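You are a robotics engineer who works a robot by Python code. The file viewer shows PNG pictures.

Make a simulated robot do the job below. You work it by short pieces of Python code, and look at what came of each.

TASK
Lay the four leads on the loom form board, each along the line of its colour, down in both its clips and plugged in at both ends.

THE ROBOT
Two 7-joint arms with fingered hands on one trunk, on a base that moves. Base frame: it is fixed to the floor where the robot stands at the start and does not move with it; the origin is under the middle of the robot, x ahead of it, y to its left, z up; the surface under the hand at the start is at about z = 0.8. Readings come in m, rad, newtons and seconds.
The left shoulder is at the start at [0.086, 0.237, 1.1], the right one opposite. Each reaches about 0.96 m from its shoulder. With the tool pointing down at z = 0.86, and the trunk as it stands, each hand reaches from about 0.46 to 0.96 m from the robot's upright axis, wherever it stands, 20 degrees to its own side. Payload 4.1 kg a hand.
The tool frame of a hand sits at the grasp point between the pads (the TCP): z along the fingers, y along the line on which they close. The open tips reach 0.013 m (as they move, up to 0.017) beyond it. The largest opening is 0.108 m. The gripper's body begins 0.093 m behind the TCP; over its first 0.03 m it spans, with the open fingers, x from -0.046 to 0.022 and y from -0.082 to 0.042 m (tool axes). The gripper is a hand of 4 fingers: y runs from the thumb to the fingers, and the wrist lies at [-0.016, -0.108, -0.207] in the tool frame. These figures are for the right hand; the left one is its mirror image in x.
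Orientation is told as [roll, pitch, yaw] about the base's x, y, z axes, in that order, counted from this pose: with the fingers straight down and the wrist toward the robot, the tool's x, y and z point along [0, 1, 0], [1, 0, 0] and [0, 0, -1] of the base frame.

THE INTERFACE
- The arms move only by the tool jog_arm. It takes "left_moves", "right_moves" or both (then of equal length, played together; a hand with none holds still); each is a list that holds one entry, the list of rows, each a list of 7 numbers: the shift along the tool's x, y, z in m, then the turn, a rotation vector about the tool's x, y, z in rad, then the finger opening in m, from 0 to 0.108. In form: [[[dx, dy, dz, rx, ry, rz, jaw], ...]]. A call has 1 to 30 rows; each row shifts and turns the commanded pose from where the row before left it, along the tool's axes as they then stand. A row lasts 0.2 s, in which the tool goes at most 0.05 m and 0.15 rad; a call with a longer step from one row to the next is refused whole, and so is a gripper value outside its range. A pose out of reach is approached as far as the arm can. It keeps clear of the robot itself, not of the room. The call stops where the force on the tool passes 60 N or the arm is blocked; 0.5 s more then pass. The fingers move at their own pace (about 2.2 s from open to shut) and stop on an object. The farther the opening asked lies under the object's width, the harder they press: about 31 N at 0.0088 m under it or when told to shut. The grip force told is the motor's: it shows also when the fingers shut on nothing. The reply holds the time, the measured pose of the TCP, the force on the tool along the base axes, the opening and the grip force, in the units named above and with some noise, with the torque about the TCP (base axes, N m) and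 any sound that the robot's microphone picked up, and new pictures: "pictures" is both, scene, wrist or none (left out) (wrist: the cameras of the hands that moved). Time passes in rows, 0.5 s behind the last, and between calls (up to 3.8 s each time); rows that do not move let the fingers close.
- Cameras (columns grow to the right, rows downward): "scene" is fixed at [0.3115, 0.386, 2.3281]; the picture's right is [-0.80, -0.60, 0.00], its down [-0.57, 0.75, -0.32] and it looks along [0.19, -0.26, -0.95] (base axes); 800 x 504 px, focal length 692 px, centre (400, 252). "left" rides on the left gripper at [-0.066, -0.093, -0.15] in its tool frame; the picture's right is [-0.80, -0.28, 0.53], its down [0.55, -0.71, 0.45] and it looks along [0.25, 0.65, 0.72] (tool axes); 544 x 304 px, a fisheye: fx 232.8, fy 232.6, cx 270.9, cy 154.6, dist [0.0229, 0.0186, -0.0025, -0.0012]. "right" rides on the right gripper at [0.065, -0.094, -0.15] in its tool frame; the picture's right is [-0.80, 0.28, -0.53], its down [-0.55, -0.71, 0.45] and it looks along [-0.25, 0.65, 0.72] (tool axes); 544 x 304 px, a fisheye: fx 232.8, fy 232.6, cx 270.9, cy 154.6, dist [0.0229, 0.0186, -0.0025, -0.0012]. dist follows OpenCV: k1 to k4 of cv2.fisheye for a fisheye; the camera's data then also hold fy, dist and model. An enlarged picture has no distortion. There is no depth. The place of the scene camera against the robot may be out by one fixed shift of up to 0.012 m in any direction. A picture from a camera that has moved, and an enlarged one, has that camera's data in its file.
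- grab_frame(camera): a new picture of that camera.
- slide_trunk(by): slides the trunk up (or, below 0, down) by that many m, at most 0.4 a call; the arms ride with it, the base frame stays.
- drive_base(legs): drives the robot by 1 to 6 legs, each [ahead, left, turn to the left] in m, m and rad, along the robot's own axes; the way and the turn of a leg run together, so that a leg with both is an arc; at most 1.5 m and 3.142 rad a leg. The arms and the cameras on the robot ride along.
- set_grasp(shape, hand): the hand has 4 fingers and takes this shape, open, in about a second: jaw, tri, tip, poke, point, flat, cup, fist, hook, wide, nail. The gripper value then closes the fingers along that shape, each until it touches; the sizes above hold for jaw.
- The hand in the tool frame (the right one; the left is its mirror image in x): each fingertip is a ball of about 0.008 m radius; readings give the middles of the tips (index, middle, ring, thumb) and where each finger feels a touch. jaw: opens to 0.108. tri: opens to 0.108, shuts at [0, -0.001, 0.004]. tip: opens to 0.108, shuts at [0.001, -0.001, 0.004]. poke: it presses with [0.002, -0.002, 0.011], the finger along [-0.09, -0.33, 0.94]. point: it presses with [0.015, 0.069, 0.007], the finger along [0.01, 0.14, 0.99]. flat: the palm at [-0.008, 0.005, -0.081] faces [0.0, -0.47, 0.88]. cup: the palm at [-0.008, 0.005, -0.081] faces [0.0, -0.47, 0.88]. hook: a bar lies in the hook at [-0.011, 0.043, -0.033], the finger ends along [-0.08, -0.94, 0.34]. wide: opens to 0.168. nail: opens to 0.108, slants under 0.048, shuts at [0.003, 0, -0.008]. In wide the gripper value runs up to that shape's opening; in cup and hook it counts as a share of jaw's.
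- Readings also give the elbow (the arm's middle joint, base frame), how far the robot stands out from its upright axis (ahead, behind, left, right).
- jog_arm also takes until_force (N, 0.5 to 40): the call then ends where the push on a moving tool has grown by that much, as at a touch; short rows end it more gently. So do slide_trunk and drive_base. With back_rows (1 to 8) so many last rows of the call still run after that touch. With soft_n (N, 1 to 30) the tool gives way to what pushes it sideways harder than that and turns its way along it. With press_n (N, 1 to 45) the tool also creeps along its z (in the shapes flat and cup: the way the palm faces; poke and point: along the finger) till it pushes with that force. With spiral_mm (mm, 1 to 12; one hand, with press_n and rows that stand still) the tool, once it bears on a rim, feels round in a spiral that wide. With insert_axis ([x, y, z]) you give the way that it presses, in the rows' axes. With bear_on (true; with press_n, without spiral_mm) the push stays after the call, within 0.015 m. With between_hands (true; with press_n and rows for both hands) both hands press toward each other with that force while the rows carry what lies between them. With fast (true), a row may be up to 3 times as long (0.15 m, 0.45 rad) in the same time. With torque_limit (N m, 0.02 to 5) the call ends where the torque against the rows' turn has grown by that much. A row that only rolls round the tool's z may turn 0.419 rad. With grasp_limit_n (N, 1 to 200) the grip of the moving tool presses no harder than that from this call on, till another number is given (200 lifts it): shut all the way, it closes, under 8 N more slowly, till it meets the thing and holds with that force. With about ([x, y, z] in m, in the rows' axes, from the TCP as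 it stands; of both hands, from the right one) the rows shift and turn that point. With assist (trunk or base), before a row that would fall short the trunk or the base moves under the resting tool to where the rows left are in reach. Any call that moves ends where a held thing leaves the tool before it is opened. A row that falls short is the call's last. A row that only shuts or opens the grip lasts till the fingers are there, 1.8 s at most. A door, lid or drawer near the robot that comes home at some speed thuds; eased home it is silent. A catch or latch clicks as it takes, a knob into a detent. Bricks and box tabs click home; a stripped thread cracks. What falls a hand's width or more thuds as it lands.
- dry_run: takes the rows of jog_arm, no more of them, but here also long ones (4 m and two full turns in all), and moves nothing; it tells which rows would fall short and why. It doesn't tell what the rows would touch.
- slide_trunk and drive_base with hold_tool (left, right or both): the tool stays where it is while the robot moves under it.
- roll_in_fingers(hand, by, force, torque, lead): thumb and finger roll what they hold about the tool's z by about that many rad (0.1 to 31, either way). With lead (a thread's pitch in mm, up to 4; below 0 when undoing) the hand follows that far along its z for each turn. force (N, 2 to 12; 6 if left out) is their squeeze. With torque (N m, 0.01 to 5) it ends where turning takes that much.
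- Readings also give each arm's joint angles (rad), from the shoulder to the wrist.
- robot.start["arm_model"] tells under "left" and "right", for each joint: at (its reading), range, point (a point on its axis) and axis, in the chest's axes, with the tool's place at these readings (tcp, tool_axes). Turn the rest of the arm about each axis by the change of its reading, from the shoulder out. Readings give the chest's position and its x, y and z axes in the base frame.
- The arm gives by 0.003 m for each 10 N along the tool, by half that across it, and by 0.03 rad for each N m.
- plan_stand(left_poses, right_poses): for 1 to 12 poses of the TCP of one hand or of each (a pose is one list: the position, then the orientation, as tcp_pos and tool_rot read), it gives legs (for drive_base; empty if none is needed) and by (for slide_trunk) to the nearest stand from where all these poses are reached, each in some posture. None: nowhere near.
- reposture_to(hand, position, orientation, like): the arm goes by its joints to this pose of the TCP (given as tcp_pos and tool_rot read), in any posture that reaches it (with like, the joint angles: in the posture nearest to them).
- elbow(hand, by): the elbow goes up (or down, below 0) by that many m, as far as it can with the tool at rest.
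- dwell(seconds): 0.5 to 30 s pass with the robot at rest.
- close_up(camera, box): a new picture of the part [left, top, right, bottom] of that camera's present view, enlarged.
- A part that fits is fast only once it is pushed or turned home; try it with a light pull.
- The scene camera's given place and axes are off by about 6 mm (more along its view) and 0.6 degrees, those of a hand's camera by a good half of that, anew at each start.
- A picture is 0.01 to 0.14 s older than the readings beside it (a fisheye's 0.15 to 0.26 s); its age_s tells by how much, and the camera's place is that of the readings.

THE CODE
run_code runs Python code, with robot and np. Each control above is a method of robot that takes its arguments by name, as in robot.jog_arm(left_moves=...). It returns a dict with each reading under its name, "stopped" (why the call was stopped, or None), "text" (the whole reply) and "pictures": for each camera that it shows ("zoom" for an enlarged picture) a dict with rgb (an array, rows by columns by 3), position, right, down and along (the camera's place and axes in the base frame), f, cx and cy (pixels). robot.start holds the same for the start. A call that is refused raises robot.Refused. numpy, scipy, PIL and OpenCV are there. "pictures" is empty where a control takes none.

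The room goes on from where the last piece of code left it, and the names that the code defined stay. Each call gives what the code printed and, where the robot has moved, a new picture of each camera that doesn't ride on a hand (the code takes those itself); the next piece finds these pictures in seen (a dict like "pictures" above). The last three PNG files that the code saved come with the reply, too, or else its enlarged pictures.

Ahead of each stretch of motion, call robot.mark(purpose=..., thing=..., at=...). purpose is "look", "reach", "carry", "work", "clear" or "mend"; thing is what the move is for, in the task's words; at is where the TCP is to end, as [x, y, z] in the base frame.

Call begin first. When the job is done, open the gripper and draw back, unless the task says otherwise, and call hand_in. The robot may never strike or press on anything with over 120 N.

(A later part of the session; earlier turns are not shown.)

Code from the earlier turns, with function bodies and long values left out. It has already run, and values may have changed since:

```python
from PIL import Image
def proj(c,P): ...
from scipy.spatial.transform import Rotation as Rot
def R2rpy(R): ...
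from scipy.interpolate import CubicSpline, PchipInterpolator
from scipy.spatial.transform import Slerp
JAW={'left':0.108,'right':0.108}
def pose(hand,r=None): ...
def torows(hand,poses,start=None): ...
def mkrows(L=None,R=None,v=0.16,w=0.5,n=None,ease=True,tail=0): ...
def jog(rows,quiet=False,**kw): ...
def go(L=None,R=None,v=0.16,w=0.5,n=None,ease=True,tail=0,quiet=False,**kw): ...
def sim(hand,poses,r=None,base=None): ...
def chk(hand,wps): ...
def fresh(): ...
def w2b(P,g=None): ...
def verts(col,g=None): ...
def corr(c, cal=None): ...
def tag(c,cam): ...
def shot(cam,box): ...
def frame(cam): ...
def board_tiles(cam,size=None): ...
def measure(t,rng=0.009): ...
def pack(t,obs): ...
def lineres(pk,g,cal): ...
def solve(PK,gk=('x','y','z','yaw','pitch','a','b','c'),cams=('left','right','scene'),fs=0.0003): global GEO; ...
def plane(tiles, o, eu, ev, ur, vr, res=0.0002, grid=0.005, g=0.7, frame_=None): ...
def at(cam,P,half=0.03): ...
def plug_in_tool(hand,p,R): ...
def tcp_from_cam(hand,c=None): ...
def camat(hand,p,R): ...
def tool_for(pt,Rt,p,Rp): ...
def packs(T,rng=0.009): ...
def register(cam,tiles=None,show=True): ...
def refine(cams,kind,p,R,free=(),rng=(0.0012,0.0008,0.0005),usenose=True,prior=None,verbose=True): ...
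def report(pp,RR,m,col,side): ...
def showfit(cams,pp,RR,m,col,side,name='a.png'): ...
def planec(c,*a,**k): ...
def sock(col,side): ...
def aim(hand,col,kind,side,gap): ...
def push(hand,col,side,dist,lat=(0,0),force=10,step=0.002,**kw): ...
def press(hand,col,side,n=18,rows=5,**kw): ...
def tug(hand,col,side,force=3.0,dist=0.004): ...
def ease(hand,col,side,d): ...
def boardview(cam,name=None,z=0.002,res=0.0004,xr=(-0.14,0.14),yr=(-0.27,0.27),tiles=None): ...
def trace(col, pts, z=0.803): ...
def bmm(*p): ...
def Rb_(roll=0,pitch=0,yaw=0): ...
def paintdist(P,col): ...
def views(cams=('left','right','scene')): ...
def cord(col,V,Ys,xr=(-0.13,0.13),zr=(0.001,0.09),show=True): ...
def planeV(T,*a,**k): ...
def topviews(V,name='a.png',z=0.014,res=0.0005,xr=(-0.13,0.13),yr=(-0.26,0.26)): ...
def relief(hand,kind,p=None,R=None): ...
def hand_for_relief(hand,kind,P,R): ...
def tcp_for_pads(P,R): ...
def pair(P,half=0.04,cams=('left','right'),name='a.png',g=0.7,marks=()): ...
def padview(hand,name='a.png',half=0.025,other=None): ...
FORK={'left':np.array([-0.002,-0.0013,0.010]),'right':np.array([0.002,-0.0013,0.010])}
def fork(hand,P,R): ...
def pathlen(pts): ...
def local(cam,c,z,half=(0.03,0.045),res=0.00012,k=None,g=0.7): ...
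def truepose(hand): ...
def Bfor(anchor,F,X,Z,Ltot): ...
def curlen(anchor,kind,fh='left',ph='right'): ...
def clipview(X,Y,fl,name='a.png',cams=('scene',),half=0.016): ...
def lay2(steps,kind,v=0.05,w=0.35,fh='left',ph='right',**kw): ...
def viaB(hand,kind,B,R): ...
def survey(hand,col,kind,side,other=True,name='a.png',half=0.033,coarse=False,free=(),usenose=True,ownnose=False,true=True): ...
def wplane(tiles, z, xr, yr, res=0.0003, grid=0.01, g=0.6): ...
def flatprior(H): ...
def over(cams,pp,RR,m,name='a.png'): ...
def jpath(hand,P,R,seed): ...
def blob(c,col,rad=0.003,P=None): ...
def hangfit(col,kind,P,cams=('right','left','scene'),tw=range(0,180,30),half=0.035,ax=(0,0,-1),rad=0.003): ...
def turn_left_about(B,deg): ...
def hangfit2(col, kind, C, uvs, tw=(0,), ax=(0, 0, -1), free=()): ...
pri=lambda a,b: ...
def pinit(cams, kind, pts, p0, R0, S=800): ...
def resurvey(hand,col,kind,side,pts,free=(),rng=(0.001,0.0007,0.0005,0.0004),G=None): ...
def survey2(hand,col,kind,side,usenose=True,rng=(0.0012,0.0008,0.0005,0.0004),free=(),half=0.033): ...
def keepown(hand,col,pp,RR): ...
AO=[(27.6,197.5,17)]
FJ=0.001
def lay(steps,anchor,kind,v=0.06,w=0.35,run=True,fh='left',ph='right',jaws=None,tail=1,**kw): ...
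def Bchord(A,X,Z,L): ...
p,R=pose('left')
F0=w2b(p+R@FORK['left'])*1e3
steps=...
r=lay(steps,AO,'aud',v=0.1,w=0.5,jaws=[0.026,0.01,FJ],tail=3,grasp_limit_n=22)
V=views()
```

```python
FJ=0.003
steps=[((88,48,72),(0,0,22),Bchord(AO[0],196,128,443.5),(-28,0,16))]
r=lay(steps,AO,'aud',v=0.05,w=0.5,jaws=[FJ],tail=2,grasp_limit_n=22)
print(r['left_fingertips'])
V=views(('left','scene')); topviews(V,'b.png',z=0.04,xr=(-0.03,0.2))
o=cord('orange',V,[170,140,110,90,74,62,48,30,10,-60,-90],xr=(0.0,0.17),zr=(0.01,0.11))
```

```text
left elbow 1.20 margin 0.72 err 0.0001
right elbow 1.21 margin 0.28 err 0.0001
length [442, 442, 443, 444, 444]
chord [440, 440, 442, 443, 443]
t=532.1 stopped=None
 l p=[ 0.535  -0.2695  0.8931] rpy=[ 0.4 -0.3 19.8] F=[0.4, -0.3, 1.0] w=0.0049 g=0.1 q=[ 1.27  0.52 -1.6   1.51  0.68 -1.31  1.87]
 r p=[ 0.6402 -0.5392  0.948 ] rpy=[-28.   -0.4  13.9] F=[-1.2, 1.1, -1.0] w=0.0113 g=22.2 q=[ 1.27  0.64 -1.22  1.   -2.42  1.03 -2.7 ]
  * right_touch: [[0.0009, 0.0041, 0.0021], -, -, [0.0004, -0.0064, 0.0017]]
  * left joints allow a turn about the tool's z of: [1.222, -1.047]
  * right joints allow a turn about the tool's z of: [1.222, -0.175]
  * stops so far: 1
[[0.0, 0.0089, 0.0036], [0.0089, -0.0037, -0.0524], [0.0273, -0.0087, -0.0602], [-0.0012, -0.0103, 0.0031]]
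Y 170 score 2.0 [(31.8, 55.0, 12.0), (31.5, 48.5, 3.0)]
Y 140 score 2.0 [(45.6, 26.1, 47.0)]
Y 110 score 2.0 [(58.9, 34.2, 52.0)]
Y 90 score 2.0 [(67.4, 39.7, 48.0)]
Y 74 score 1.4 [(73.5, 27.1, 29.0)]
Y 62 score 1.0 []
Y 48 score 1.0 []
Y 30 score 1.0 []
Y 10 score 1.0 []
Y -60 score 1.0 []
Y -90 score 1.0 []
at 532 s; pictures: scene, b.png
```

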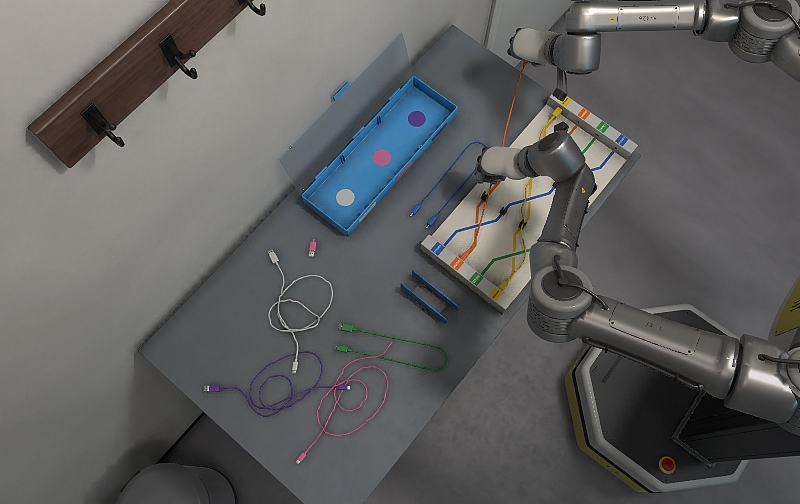

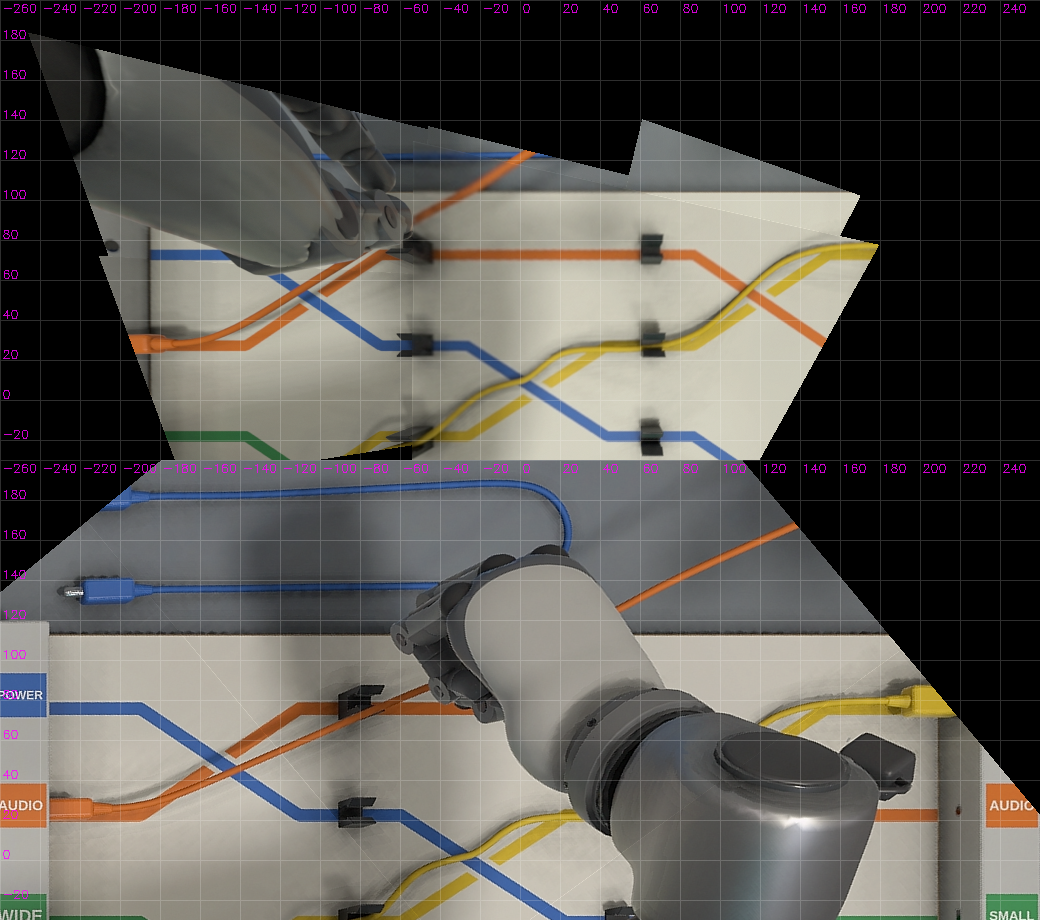

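```python
FJ=0.002
p,R=truepose('left'); pr_,Rr_=pose('left'); OFFL=(w2b(pr_)-w2b(p))*1e3; print('reading - true',OFFL.round(1))
Fq=np.array([85.5,48,61])+OFFL
r=go(L=[(fork('left',bmm(*Fq),Rb_(0,0,23)),Rb_(0,0,23),FJ)],n=3,tail=3,quiet=True); print(r['left_gripper_width'],r['left_grasp_force'],r['left_fingertips'])
pair(bmm(85,50,52),0.03,cams=('left','scene'),name='a.png',marks=[bmm(85.3,48,51),bmm(76.7,68,45.7),bmm(93,30,56)])
```

```text
reading - true [ 0.8 -0.1  0.6]
0.0026 0.0 [[0.0, 0.0089, 0.0036], [0.0086, -0.0041, -0.0507], [0.0273, -0.0087, -0.0602], [-0.0012, -0.0103, 0.0031]]
at 534 s; pictures: scene, a.png
```

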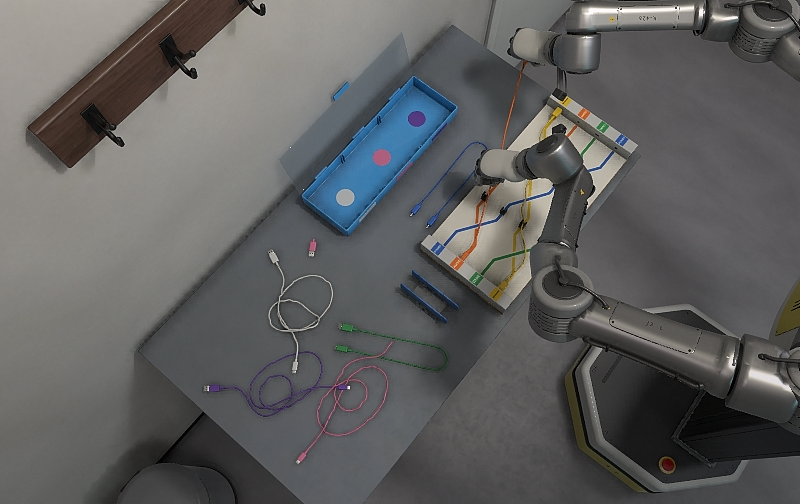

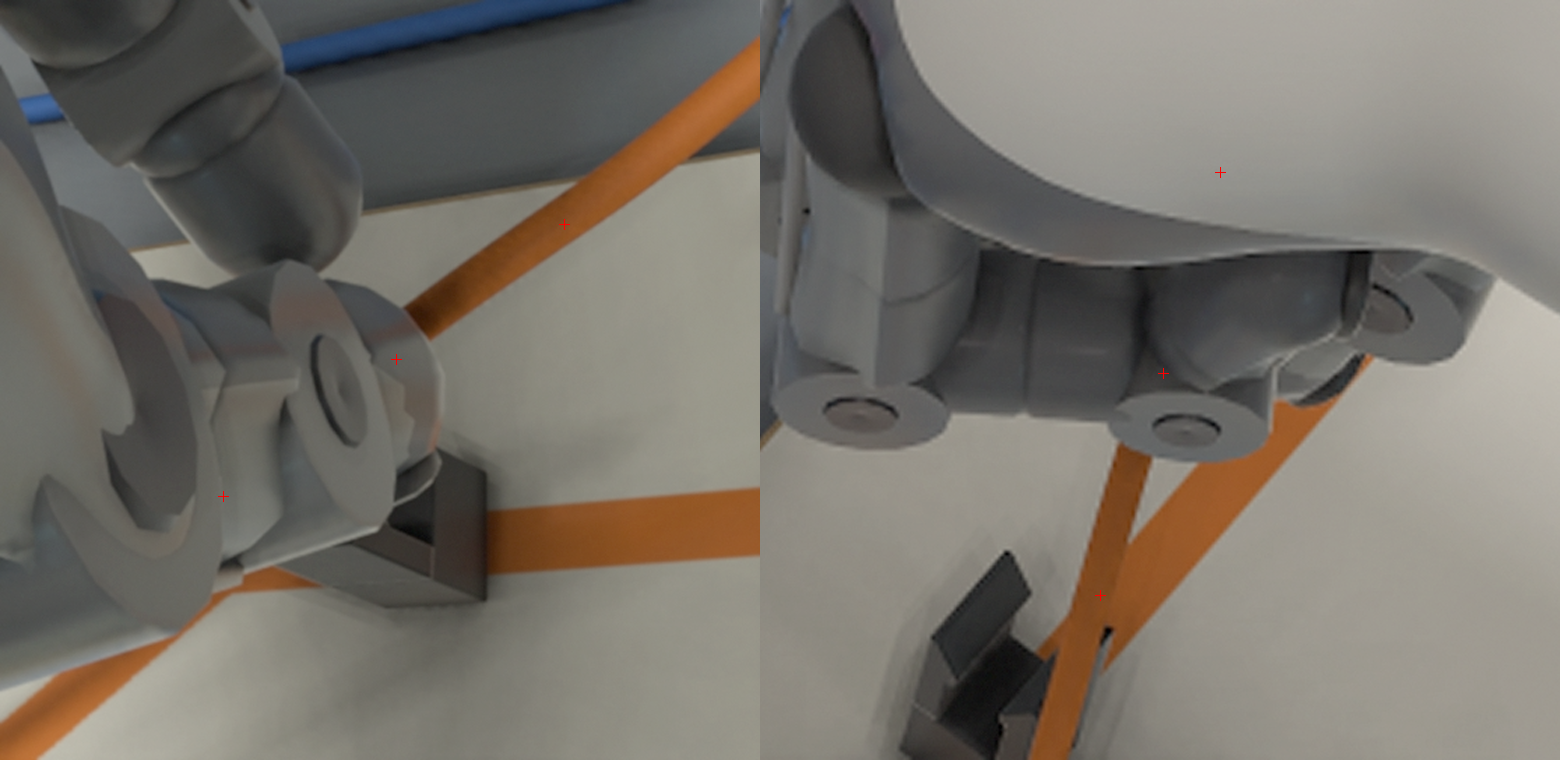

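```python
FJ=0.0; FORK['left']=np.array([-0.0015,-0.001,0.0115])
r=jog({'left':[[0,0,0,0,0,0,0.0]]*2},grasp_limit_n=2.5,quiet=True); print(r['left_gripper_width'],r['left_fingertips'])
Lt=curlen(AO,'aud'); Lt=443.3
F1=np.array([85.6,48,46])+OFFL; F2=np.array([92.5,48,35])+OFFL; F3=np.array([92,48,25])+OFFL
steps=[(F1,(0,0,23),Bfor(AO,F1,196,124,Lt),(-28,0,16)),(F2,(0,0,23),Bfor(AO,F2,198,112,Lt),(-28,0,16)),(F3,(0,0,22),Bfor(AO,F3,190,100,Lt-0.5),(-28,0,16))]
robot.mark(purpose='work',thing='orange lead into its first clip',at=list(map(float,fork('left',bmm(80,48,5),Rb_(0,0,12)))))
r=lay(steps,AO,'aud',v=0.03)
a=local('scene',(82.8,62),25,half=(0.025,0.035),res=0.00008)
b=local('left',(82.8,62),25,half=(0.025,0.035),res=0.00008)
Image.fromarray(np.hstack([a,b])).save('a.png')
```

```text
0.0 [[-0.0014, 0.0074, 0.0048], [0.0091, -0.0045, -0.0533], [0.027, -0.0069, -0.0635], [-0.0013, -0.0066, 0.0029]]
left elbow 1.17 margin 0.73 err 0.0001
right elbow 1.21 margin 0.28 err 0.0002
length [444, 444, 444, 443, 443, 443, 443, 443, 443]
chord [444, 444, 443, 443, 442, 442, 441, 441, 440]
t=537.0 stopped=None
 l p=[ 0.5428 -0.2681  0.8488] rpy=[ 0.1  0.1 20.2] F=[-0.3, -0.4, -0.5] w=0.0000 g=2.4 q=[ 1.21  0.45 -1.62  1.38  0.64 -1.23  1.87]
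 r p=[ 0.6324 -0.5443  0.9204] rpy=[-28.1   0.   13.8] F=[0.0, 0.6, 0.0] w=0.0129 g=21.5 q=[ 1.24  0.62 -1.24  1.   -2.44  1.   -2.67]
  * right_touch: [[0.0007, 0.0047, 0.0018], -, -, [0.0008, -0.0068, 0.0017]]
  * left joints allow a turn about the tool's z of: [1.396, -0.873]
  * right joints allow a turn about the tool's z of: [1.222, -0.175]
  * stops so far: 1
at 539 s; pictures: scene, a.png
```

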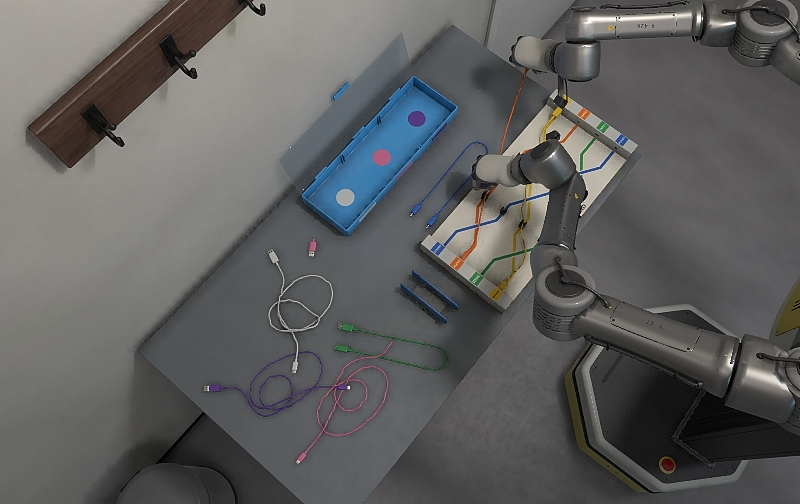

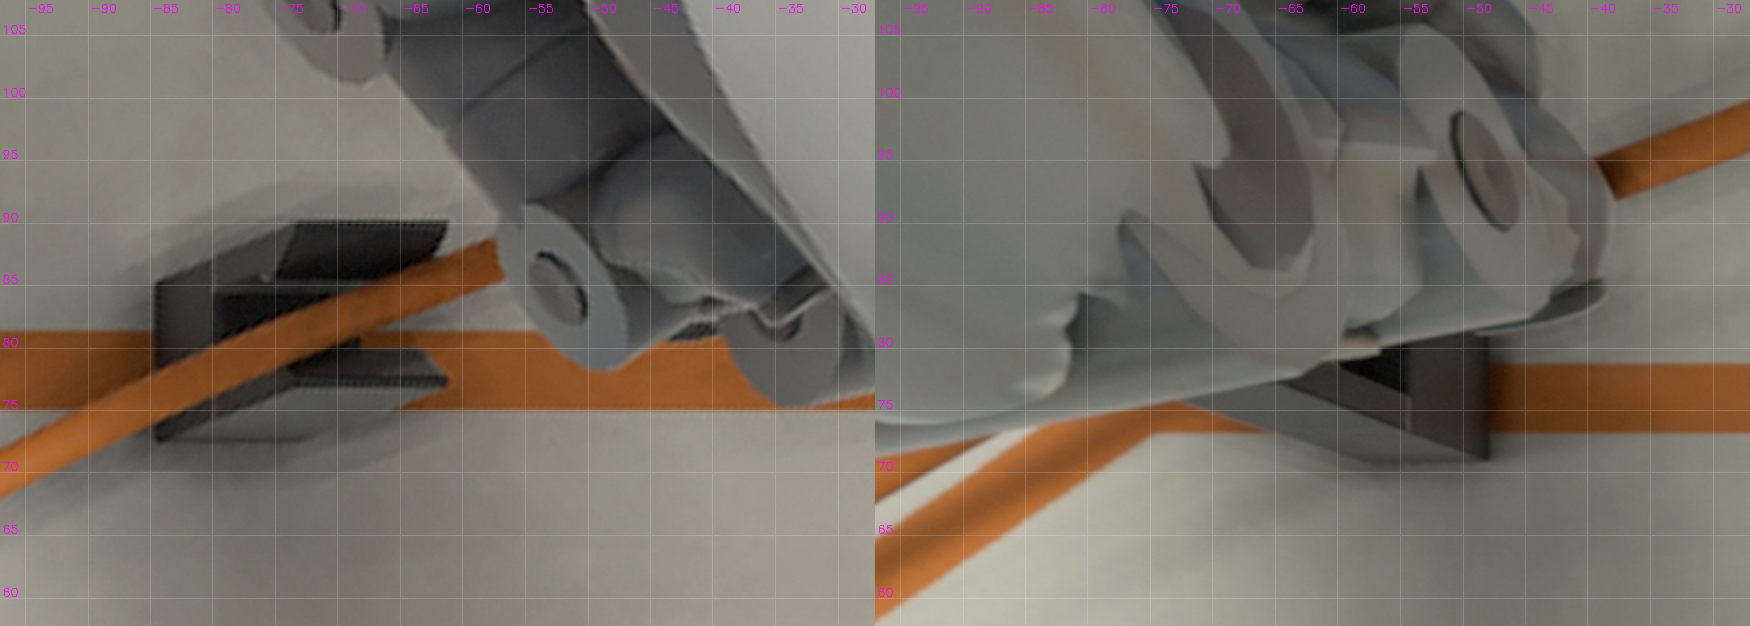

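```python
AO2=AO+[(81,74.4,24.5)]; Lc=curlen(AO2,'aud'); print(Lc)
F4=np.array([88,48,15])+OFFL; F5=np.array([82.5,47.5,8])+OFFL; F6=np.array([79.5,47.5,5])+OFFL
steps=[(F4,(0,0,19),Bfor(AO2,F4,172,85,Lc+0.3),(-27,0,15)),(F5,(0,0,14),Bfor(AO2,F5,145,72,Lc),(-26,0,12)),(F6,(0,0,9),Bfor(AO2,F6,125,66,Lc-0.7),(-26,0,9))]
r=lay(steps,AO2,'aud',v=0.035)
clipview(82.8,68.4,11.5)
V=views(('left','scene')); topviews(V,'b.png',z=0.015,xr=(-0.03,0.2))
o=cord('orange',V,[150,130,120,110,100,90,20,0,-20,-40,-60,-90],xr=(0.0,0.17),zr=(0.002,0.07))
```

```text
442.821887592473
left elbow 1.17 margin 0.80 err 0.0001
right elbow 1.20 margin 0.32 err 0.0001
length [443, 443, 443, 443, 443, 443, 443, 443, 443, 443, 443, 442, 442, 442]
chord [442, 442, 441, 440, 439, 438, 437, 436, 436, 435, 434, 433, 432, 432]
t=544.3 stopped=None
 l p=[ 0.5287 -0.2698  0.8302] rpy=[0.1 0.1 6.6] F=[0.9, 0.8, 1.0] w=0.0000 g=2.8 q=[ 1.19  0.51 -1.68  1.44  0.56 -1.06  1.76]
 r p=[ 0.566  -0.5565  0.887 ] rpy=[-25.8   0.6   6.9] F=[0.4, 0.1, -0.3] w=0.0119 g=21.4 q=[ 1.17  0.71 -1.27  1.25 -2.52  1.15 -2.4 ]
  * right_touch: [[0.0013, 0.0041, 0.0017], -, -, [0.001, -0.0063, 0.0022]]
  * left joints allow a turn about the tool's z of: [1.222, -1.047]
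  * right joints allow a turn about the tool's z of: [1.571, -0.349]
  * stops so far: 1
Y 150 score 2.0 []
Y 130 score 2.0 [(54.0, 17.3, 28.0)]
Y 120 score 2.0 [(59.8, 16.6, 42.0)]
Y 110 score 2.0 [(64.9, 16.9, 40.0)]
Y 100 score 2.0 [(68.9, 18.7, 10.0)]
Y 90 score 1.0 []
Y 20 score 1.0 []
Y 0 score 1.0 []
Y -20 score 1.0 []
Y -40 score 2.0 []
Y -60 score 2.0 [(91.3, 16.0, 79.0)]
Y -90 score 2.0 [(101.3, 24.7, 72.0)]
at 544 s; pictures: scene, a.png, b.png
```

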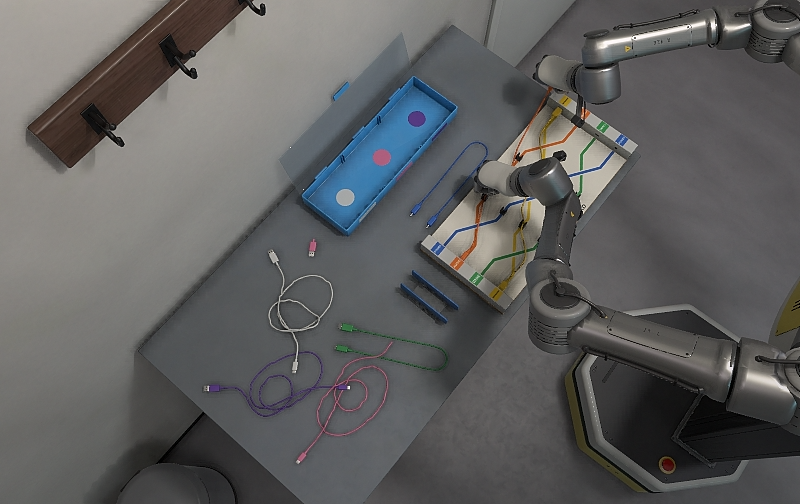

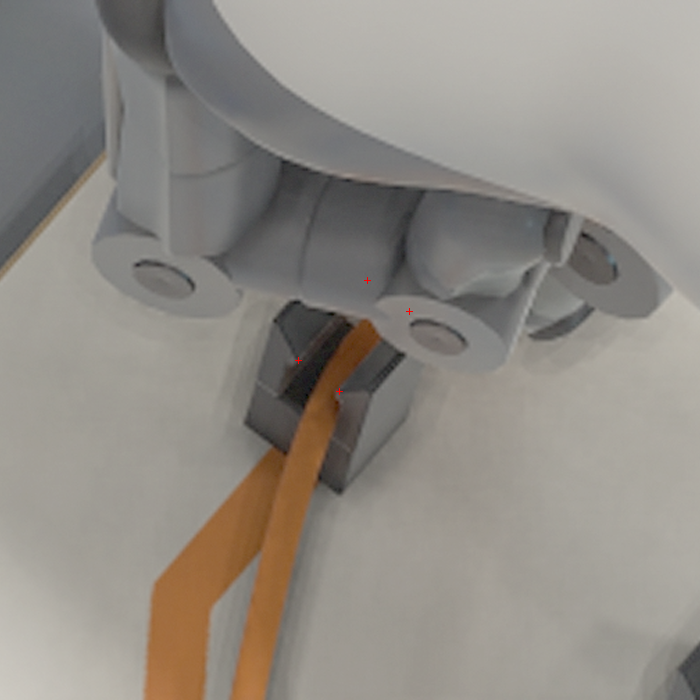

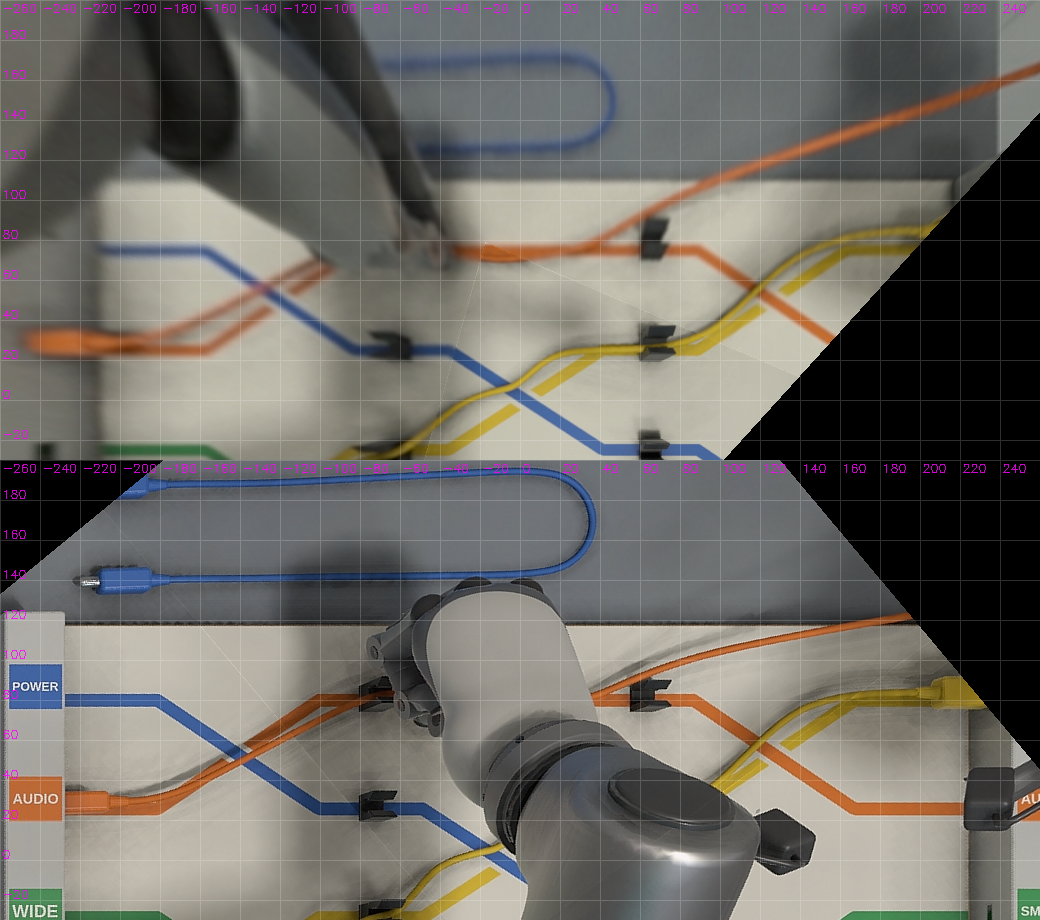

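```python
AO3=AO+[(81.2,74.4,16.5),(81,62.4,13.5)]; print(curlen(AO3,'aud'))
Lt=442.8
Fs=[np.array(f)+OFFL for f in[(79.5,38,6),(80.5,4,7),(82.5,-26,8)]]
steps=[(Fs[0],(-2,0,8),Bfor(AO3,Fs[0],124,102,Lt),(-30,0,9)),(Fs[1],(-9,0,4),Bfor(AO3,Fs[1],102,108,Lt),(-32,0,6)),(Fs[2],(-15,0,0),Bfor(AO3,Fs[2],86,98,Lt),(-31,0,3))]
lay(steps,AO3,'aud',v=0.05,run=False)
robot.mark(purpose='work',thing='orange lead along its line into the second clip',at=list(map(float,fork('left',bmm(82.8,-46,4),Rb_(-16,0,0)))))
r=lay(steps,AO3,'aud',v=0.05)
pair(bmm(83,-50,12),0.04,name='a.png')
V=views(); topviews(V,'b.png',z=0.015,xr=(-0.03,0.17))
o=cord('orange',V,[100,90,50,30,10,-50,-62,-74,-90,-110],xr=(0.0,0.17),zr=(0.002,0.07))
```

```text
438.56277661308775
left elbow 1.15 margin 0.88 err 0.0002
right elbow 1.20 margin 0.30 err 0.0001
length [439, 439, 440, 442, 443, 443, 443, 443, 443, 443, 443, 443]
chord [435, 435, 436, 437, 438, 438, 437, 436, 436, 435, 435, 435]
every row is in reach
left elbow 1.15 margin 0.88 err 0.0002
right elbow 1.20 margin 0.30 err 0.0001
length [439, 439, 440, 442, 443, 443, 443, 443, 443, 443, 443, 443]
chord [435, 435, 436, 437, 438, 438, 437, 436, 436, 435, 435, 435]
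t=547.2 stopped=None
 l p=[ 0.5293 -0.3395  0.8284] rpy=[-15.   -0.1  -2.5] F=[0.2, 0.4, -0.6] w=0.0000 g=1.9 q=[ 1.13  0.49 -1.62  1.38  0.49 -0.74  1.75]
 r p=[ 0.524  -0.5494  0.9188] rpy=[-31.   -0.5   0.5] F=[-0.3, 0.7, -0.4] w=0.0119 g=21.7 q=[ 1.22  0.73 -1.31  1.44 -2.57  1.42 -2.23]
  * right_touch: [[0.0015, 0.0044, 0.0016], -, -, [0.0009, -0.0051, 0.0017]]
  * left joints allow a turn about the tool's z of: [1.396, -0.698]
  * right joints allow a turn about the tool's z of: [1.745, -0.524]
  * stops so far: 1
Y 100 score 2.0 [(69.9, 15.4, 37.0)]
Y 90 score 2.0 [(74.5, 16.4, 21.0)]
Y 50 score 2.0 [(85.8, 9.1, 46.0)]
Y 30 score 1.4 [(79.1, 18.9, 150.0)]
Y 10 score 1.0 []
Y -50 score 2.0 [(82.1, 17.7, 238.0), (60.2, 54.8, 8.0)]
Y -62 score 2.4 [(73.6, 40.2, 8.0)]
Y -74 score 3.0 [(87.8, 24.8, 50.0)]
Y -90 score 3.0 [(88.0, 33.3, 52.0)]
Y -110 score 3.0 [(87.0, 43.6, 56.0)]
at 547 s; pictures: scene, a.png, b.png
```

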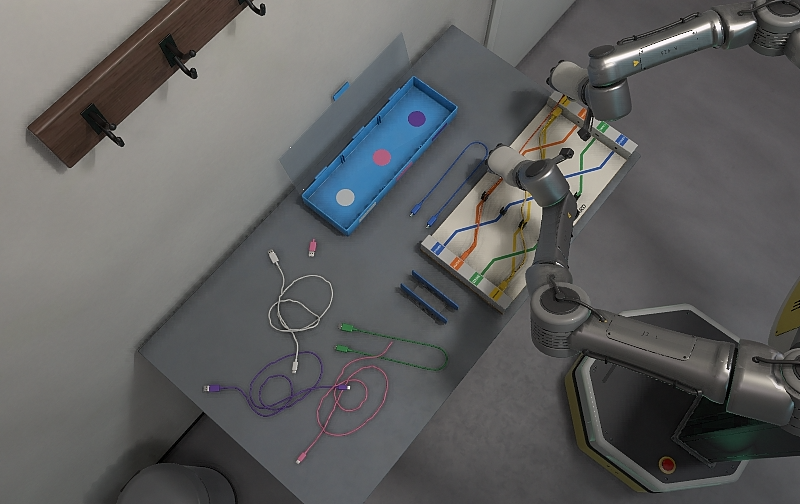

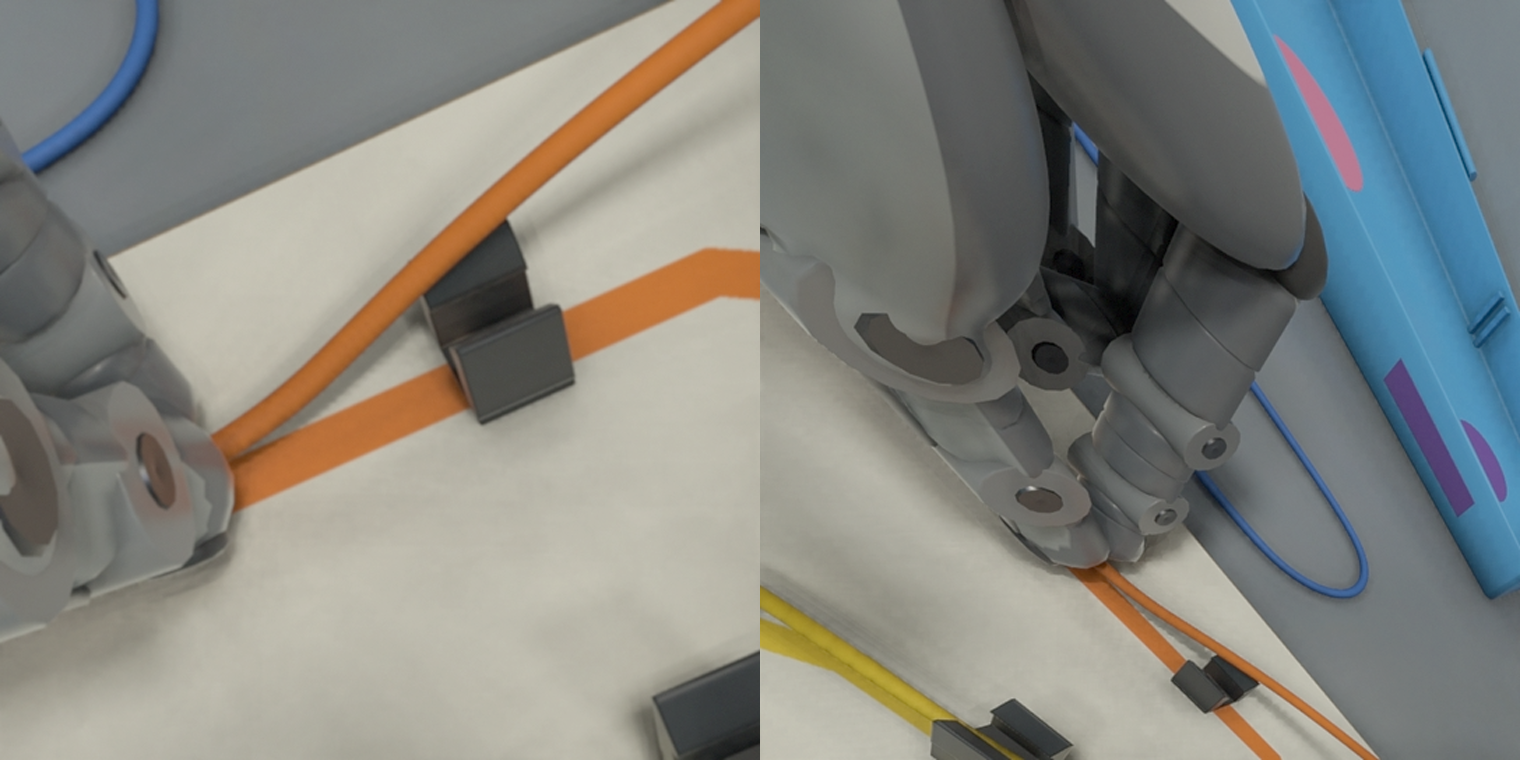

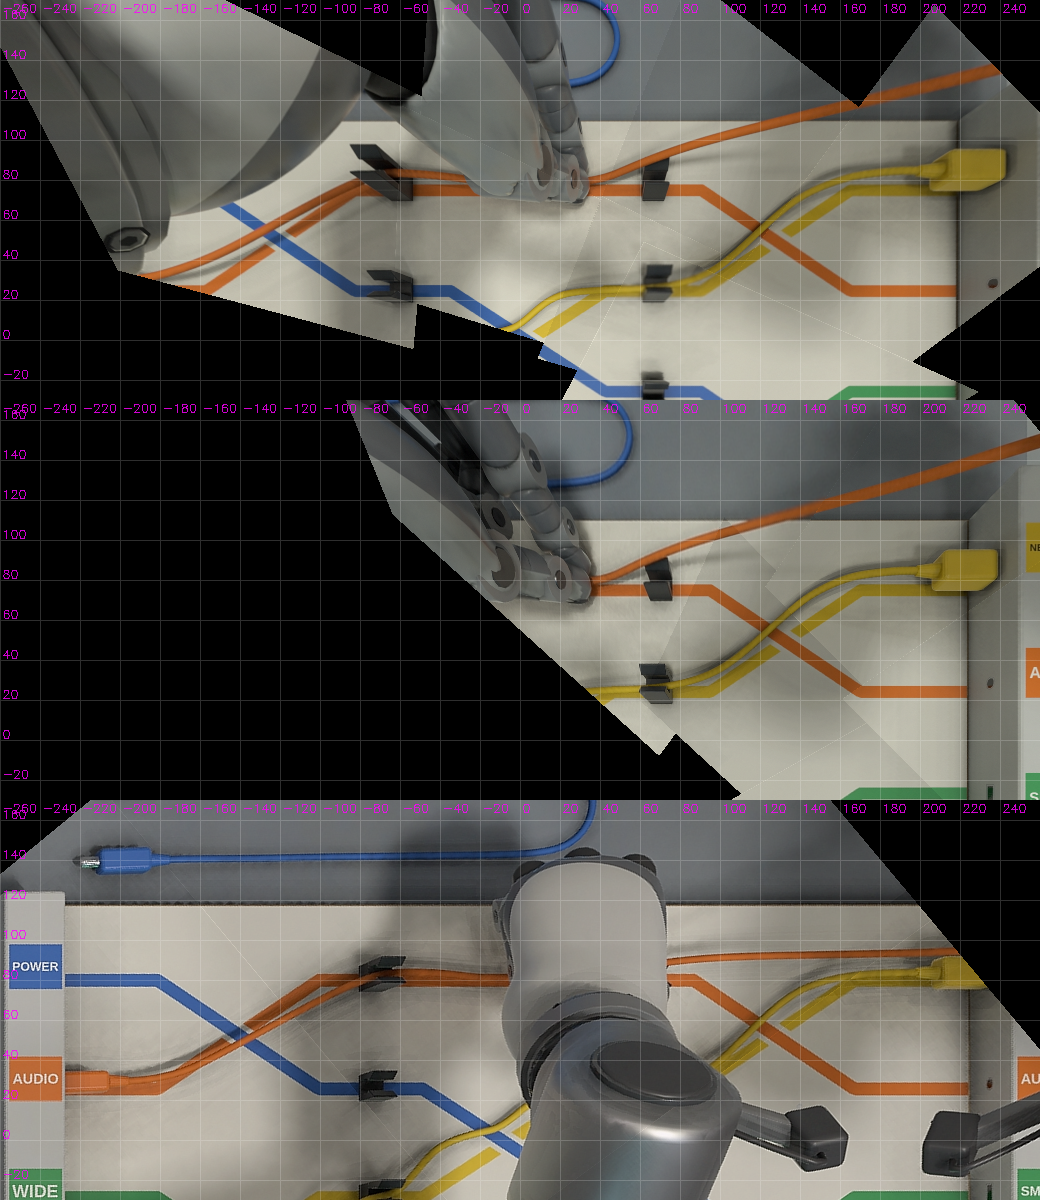

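```python
Fs=[np.array(f)+OFFL for f in[(81.5,-29,7.5),(82,-44,3.5)]]
steps=[(Fs[0],(-18,0,-4),Bfor(AO3,Fs[0],60,92,443),(-29,0,-1)),(Fs[1],(-22,0,-7),Bfor(AO3,Fs[1],62,58,442.5),(-25,0,-2))]
lay(steps,AO3,'aud',v=0.04,run=False)
r=lay(steps,AO3,'aud',v=0.04)
pair(bmm(83,-62,10),0.035,name='a.png')
V=views(); topviews(V,'b.png',z=0.01,xr=(-0.03,0.17))
o=cord('orange',V,[100,90,50,30,10,-80,-90,-110],xr=(0.0,0.17),zr=(0.002,0.07))
```

```text
left elbow 1.14 margin 0.89 err 0.0001
right elbow 1.19 margin 0.29 err 0.0001
length [443, 443, 443, 443, 443, 443, 442, 442, 442, 442, 442]
chord [434, 434, 434, 435, 435, 435, 435, 435, 436, 437, 437]
every row is in reach
left elbow 1.14 margin 0.89 err 0.0001
right elbow 1.19 margin 0.29 err 0.0001
length [443, 443, 443, 443, 443, 443, 442, 442, 442, 442, 442]
chord [434, 434, 434, 435, 435, 435, 435, 435, 436, 437, 437]
t=549.9 stopped=None
 l p=[ 0.5291 -0.3562  0.8283] rpy=[-21.9   0.   -9.5] F=[-0.5, 0.3, -0.1] w=0.0000 g=2.7 q=[ 1.11  0.49 -1.6   1.33  0.54 -0.53  1.66]
 r p=[ 0.4981 -0.5608  0.8777] rpy=[-25.   -0.1  -4.2] F=[0.8, 0.9, 0.2] w=0.0120 g=22.2 q=[ 1.13  0.76 -1.29  1.48 -2.58  1.38 -2.12]
  * right_touch: [[0.0006, 0.0048, 0.0024], -, -, [0.0017, -0.006, 0.0021]]
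  * left joints allow a turn about the tool's z of: [1.222, -1.571]
  * right joints allow a turn about the tool's z of: [0.873, -0.698]
  * stops so far: 1
Y 100 score 2.0 [(69.8, 15.4, 25.0)]
Y 90 score 2.0 [(74.6, 16.4, 12.0)]
Y 50 score 2.0 [(85.9, 7.1, 36.0)]
Y 30 score 2.4 [(84.7, 4.9, 16.0)]
Y 10 score 1.8 [(80.4, 9.4, 5.0)]
Y -80 score 2.4 [(80.3, 14.0, 80.0)]
Y -90 score 2.4 [(77.2, 19.1, 143.0)]
Y -110 score 3.0 [(77.6, 20.0, 63.0)]
at 556 s; pictures: scene, a.png, b.png
```

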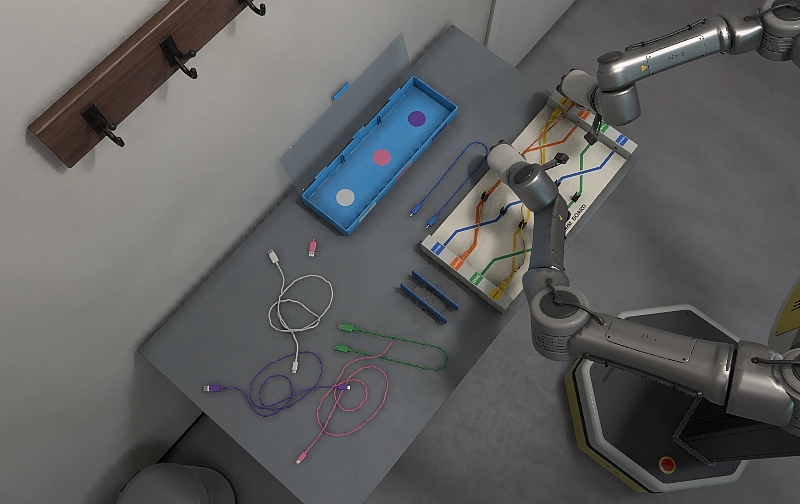

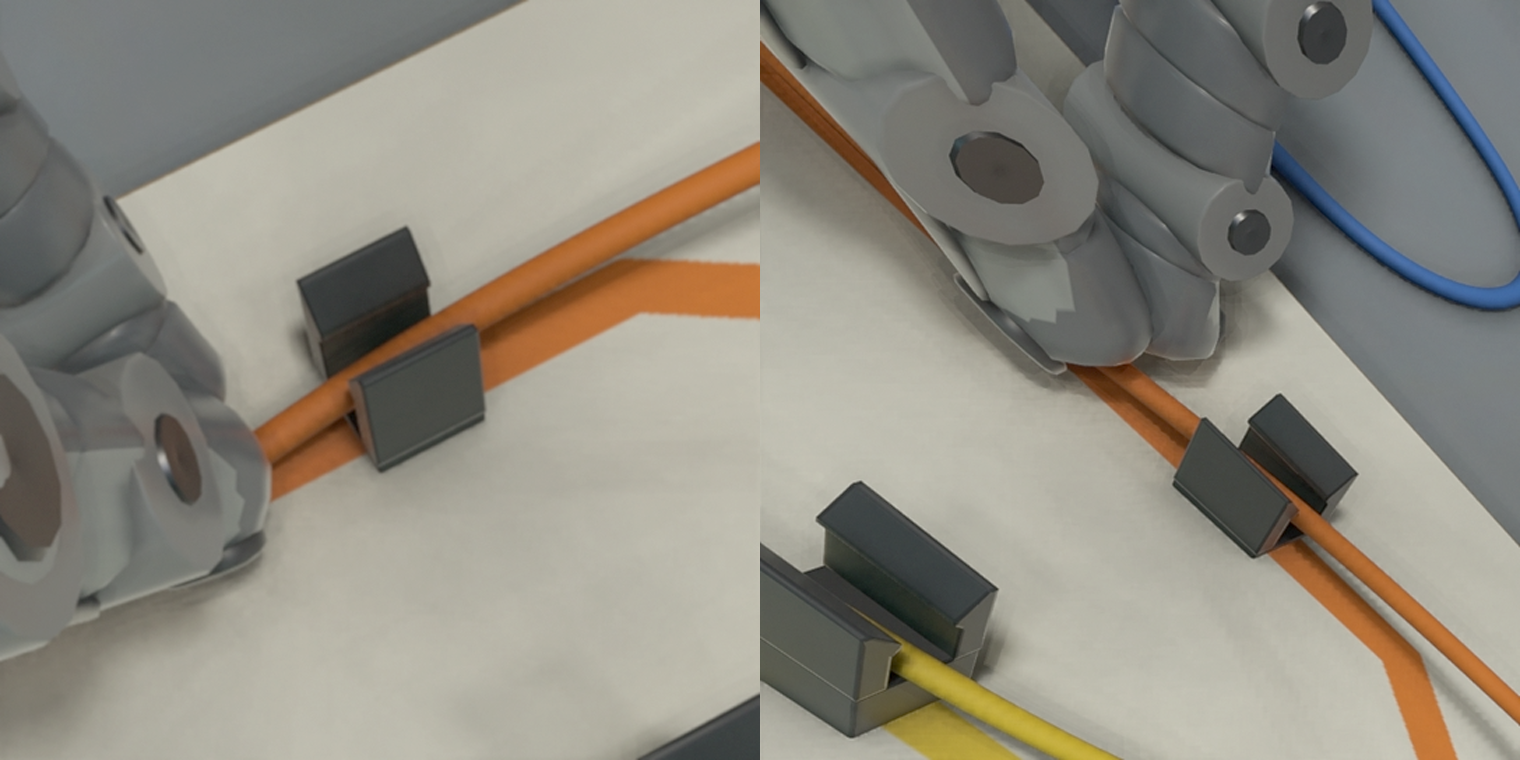

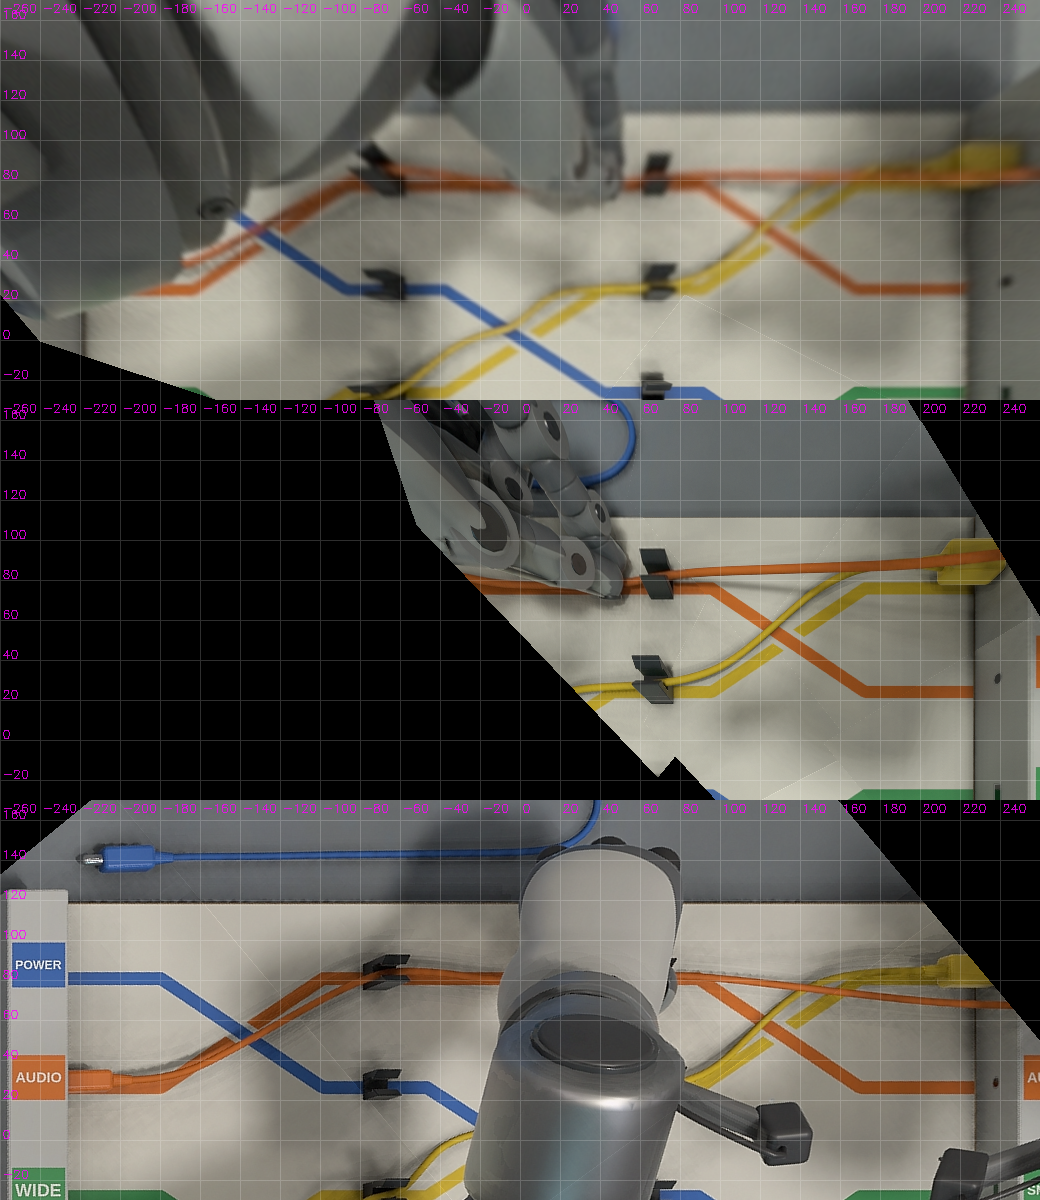

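```python
p,R=pose('left'); dn=[float(x) for x in R.T@np.array([0,0,-1.0])]
robot.mark(purpose='work',thing='orange lead, hold it down and share its slack',at=list(map(float,p+[0,0.02,-0.002])))
r=jog({'left':[[0,0,0,0,0,0,0.0]]*3},press_n=3.5,insert_axis=dn)
p,R=pose('left'); F0=w2b(p+R@FORK['left'])*1e3; print(F0)
pa,Ra=aim('right','orange','aud','right',0.006); print(pa,np.degrees(R2rpy(Ra)),w2b(relief('right','aud',pa,Ra))*1e3)
Rm=Slerp([0,1],Rot.from_matrix(np.array([pose('right')[1],Ra])))
Rw=[viaB('right','aud',(42,-214,53),Rm(0.3).as_matrix()),viaB('right','aud',(28,-186,47),Rm(0.8).as_matrix()),viaB('right','aud',(28,-177,31),Ra),(pa,Ra,0.0)]
Rl=Rb_(-22,0,-24)
Lw=[(fork('left',bmm(*(F0+[0,20,0])),Rl),Rl,0.0)]
chk('right',Rw);chk('left',Lw)
rows=mkrows(L=Lw,R=Rw,v=0.04,w=0.3); print(len(rows['left']))
print(robot.dry_run(left_moves=[rows['left']],right_moves=[rows['right']])['text'])
S,RS=sock('orange','right')
for h,(p,R) in (('left',Lw[-1][:2]),('right',(pa,Ra))):
    c=camat(h,p,R); print(h,'cam',(w2b(c['position'])*1e3).round(),proj(c,S).round())
```

```text
t=557.7 stopped=None
 l p=[ 0.5294 -0.3563  0.8248] rpy=[-22.1  -0.1  -9.5] F=[0.0, -0.7, 4.9] w=0.0000 g=2.7 q=[ 1.11  0.49 -1.6   1.32  0.54 -0.52  1.66]
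 r p=[ 0.498  -0.5608  0.8779] rpy=[-25.   -0.2  -4.2] F=[0.6, -1.2, -0.9] w=0.0122 g=22.4 q=[ 1.13  0.76 -1.29  1.48 -2.58  1.38 -2.12]
  * right_touch: [[0.0012, 0.0052, 0.0017], -, -, [0.0016, -0.0054, 0.0022]]
  * left joints allow a turn about the tool's z of: [1.222, -1.571]
  * stops so far: 1
[ 82.81808848 -43.75072434   2.79111825]
[ 0.46669197 -0.51387834  0.83469996] [-19.26841497   0.          -2.27490213] [  27.6 -177.7   17.1]
right min elbow z 1.163 max err 0.0000 min margin 0.24 q [ 1.05  0.71 -1.29  1.51 -2.63  1.33 -2.02]
left min elbow z 1.143 max err 0.0001 min margin 0.61 q [ 1.32  0.48 -1.96  1.22  0.99 -0.11  1.31]
12
every row is in reach
left fingertips at the last pose, as now bent (base frame): [[0.536, -0.342, 0.819], [0.542, -0.309, 0.872], [0.548, -0.289, 0.873], [0.526, -0.337, 0.821]]
right fingertips at the last pose, as now bent (base frame): [[0.476, -0.513, 0.832], [0.465, -0.501, 0.898], [0.462, -0.515, 0.912], [0.456, -0.512, 0.834]]
left cam [ -2.  14. 178.] [445.  99.]
right cam [-65. -87. 143.] [286. 224.]
at 558 s; pictures: scene
```

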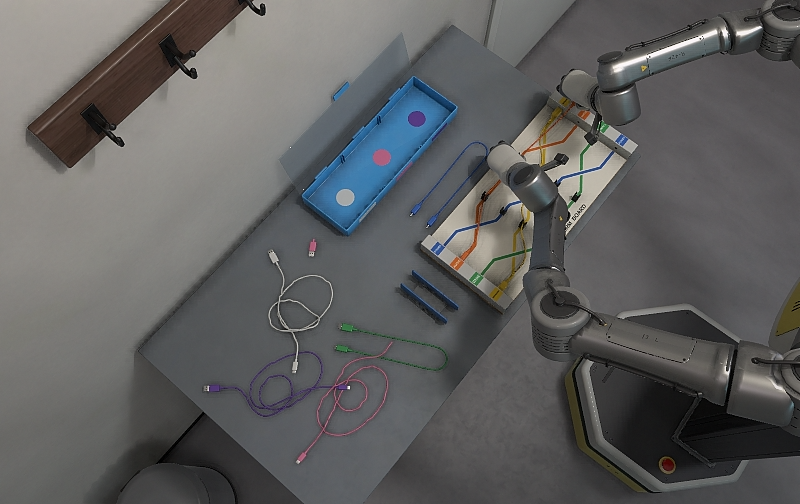

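```python
Rl=Rb_(-22,0,-13)
Lw=[(fork('left',bmm(*(F0+[0,20,0])),Rl),Rl,0.0)]
rows=mkrows(L=Lw,R=Rw,v=0.04,w=0.3,tail=1)
robot.mark(purpose='carry',thing='orange lead, second plug to the right AUDIO socket',at=list(map(float,pa)))
r=jog(rows)
V=views(); topviews(V,'b.png',z=0.01,xr=(-0.03,0.17))
pair(S+RS[:,0]*-0.02,0.04,name='a.png')
```

```text
t=561.9 stopped=None
 l p=[ 0.5306 -0.3376  0.8251] rpy=[-22.1   0.1 -15. ] F=[0.2, -2.5, 4.9] w=0.0000 g=2.7 q=[ 1.15  0.53 -1.67  1.32  0.66 -0.4   1.54]
 r p=[ 0.4676 -0.5132  0.8352] rpy=[-19.2   0.3  -2.4] F=[0.7, -0.1, 0.5] w=0.0122 g=21.9 q=[ 1.06  0.71 -1.28  1.53 -2.62  1.35 -2.02]
  * right_touch: [[0.0012, 0.0034, 0.0014], -, -, [0.0015, -0.0056, 0.0011]]
  * left joints allow a turn about the tool's z of: [1.047, -1.745]
  * right joints allow a turn about the tool's z of: [1.047, -0.698]
  * stops so far: 1
at 562 s; pictures: scene, b.png, a.png
```

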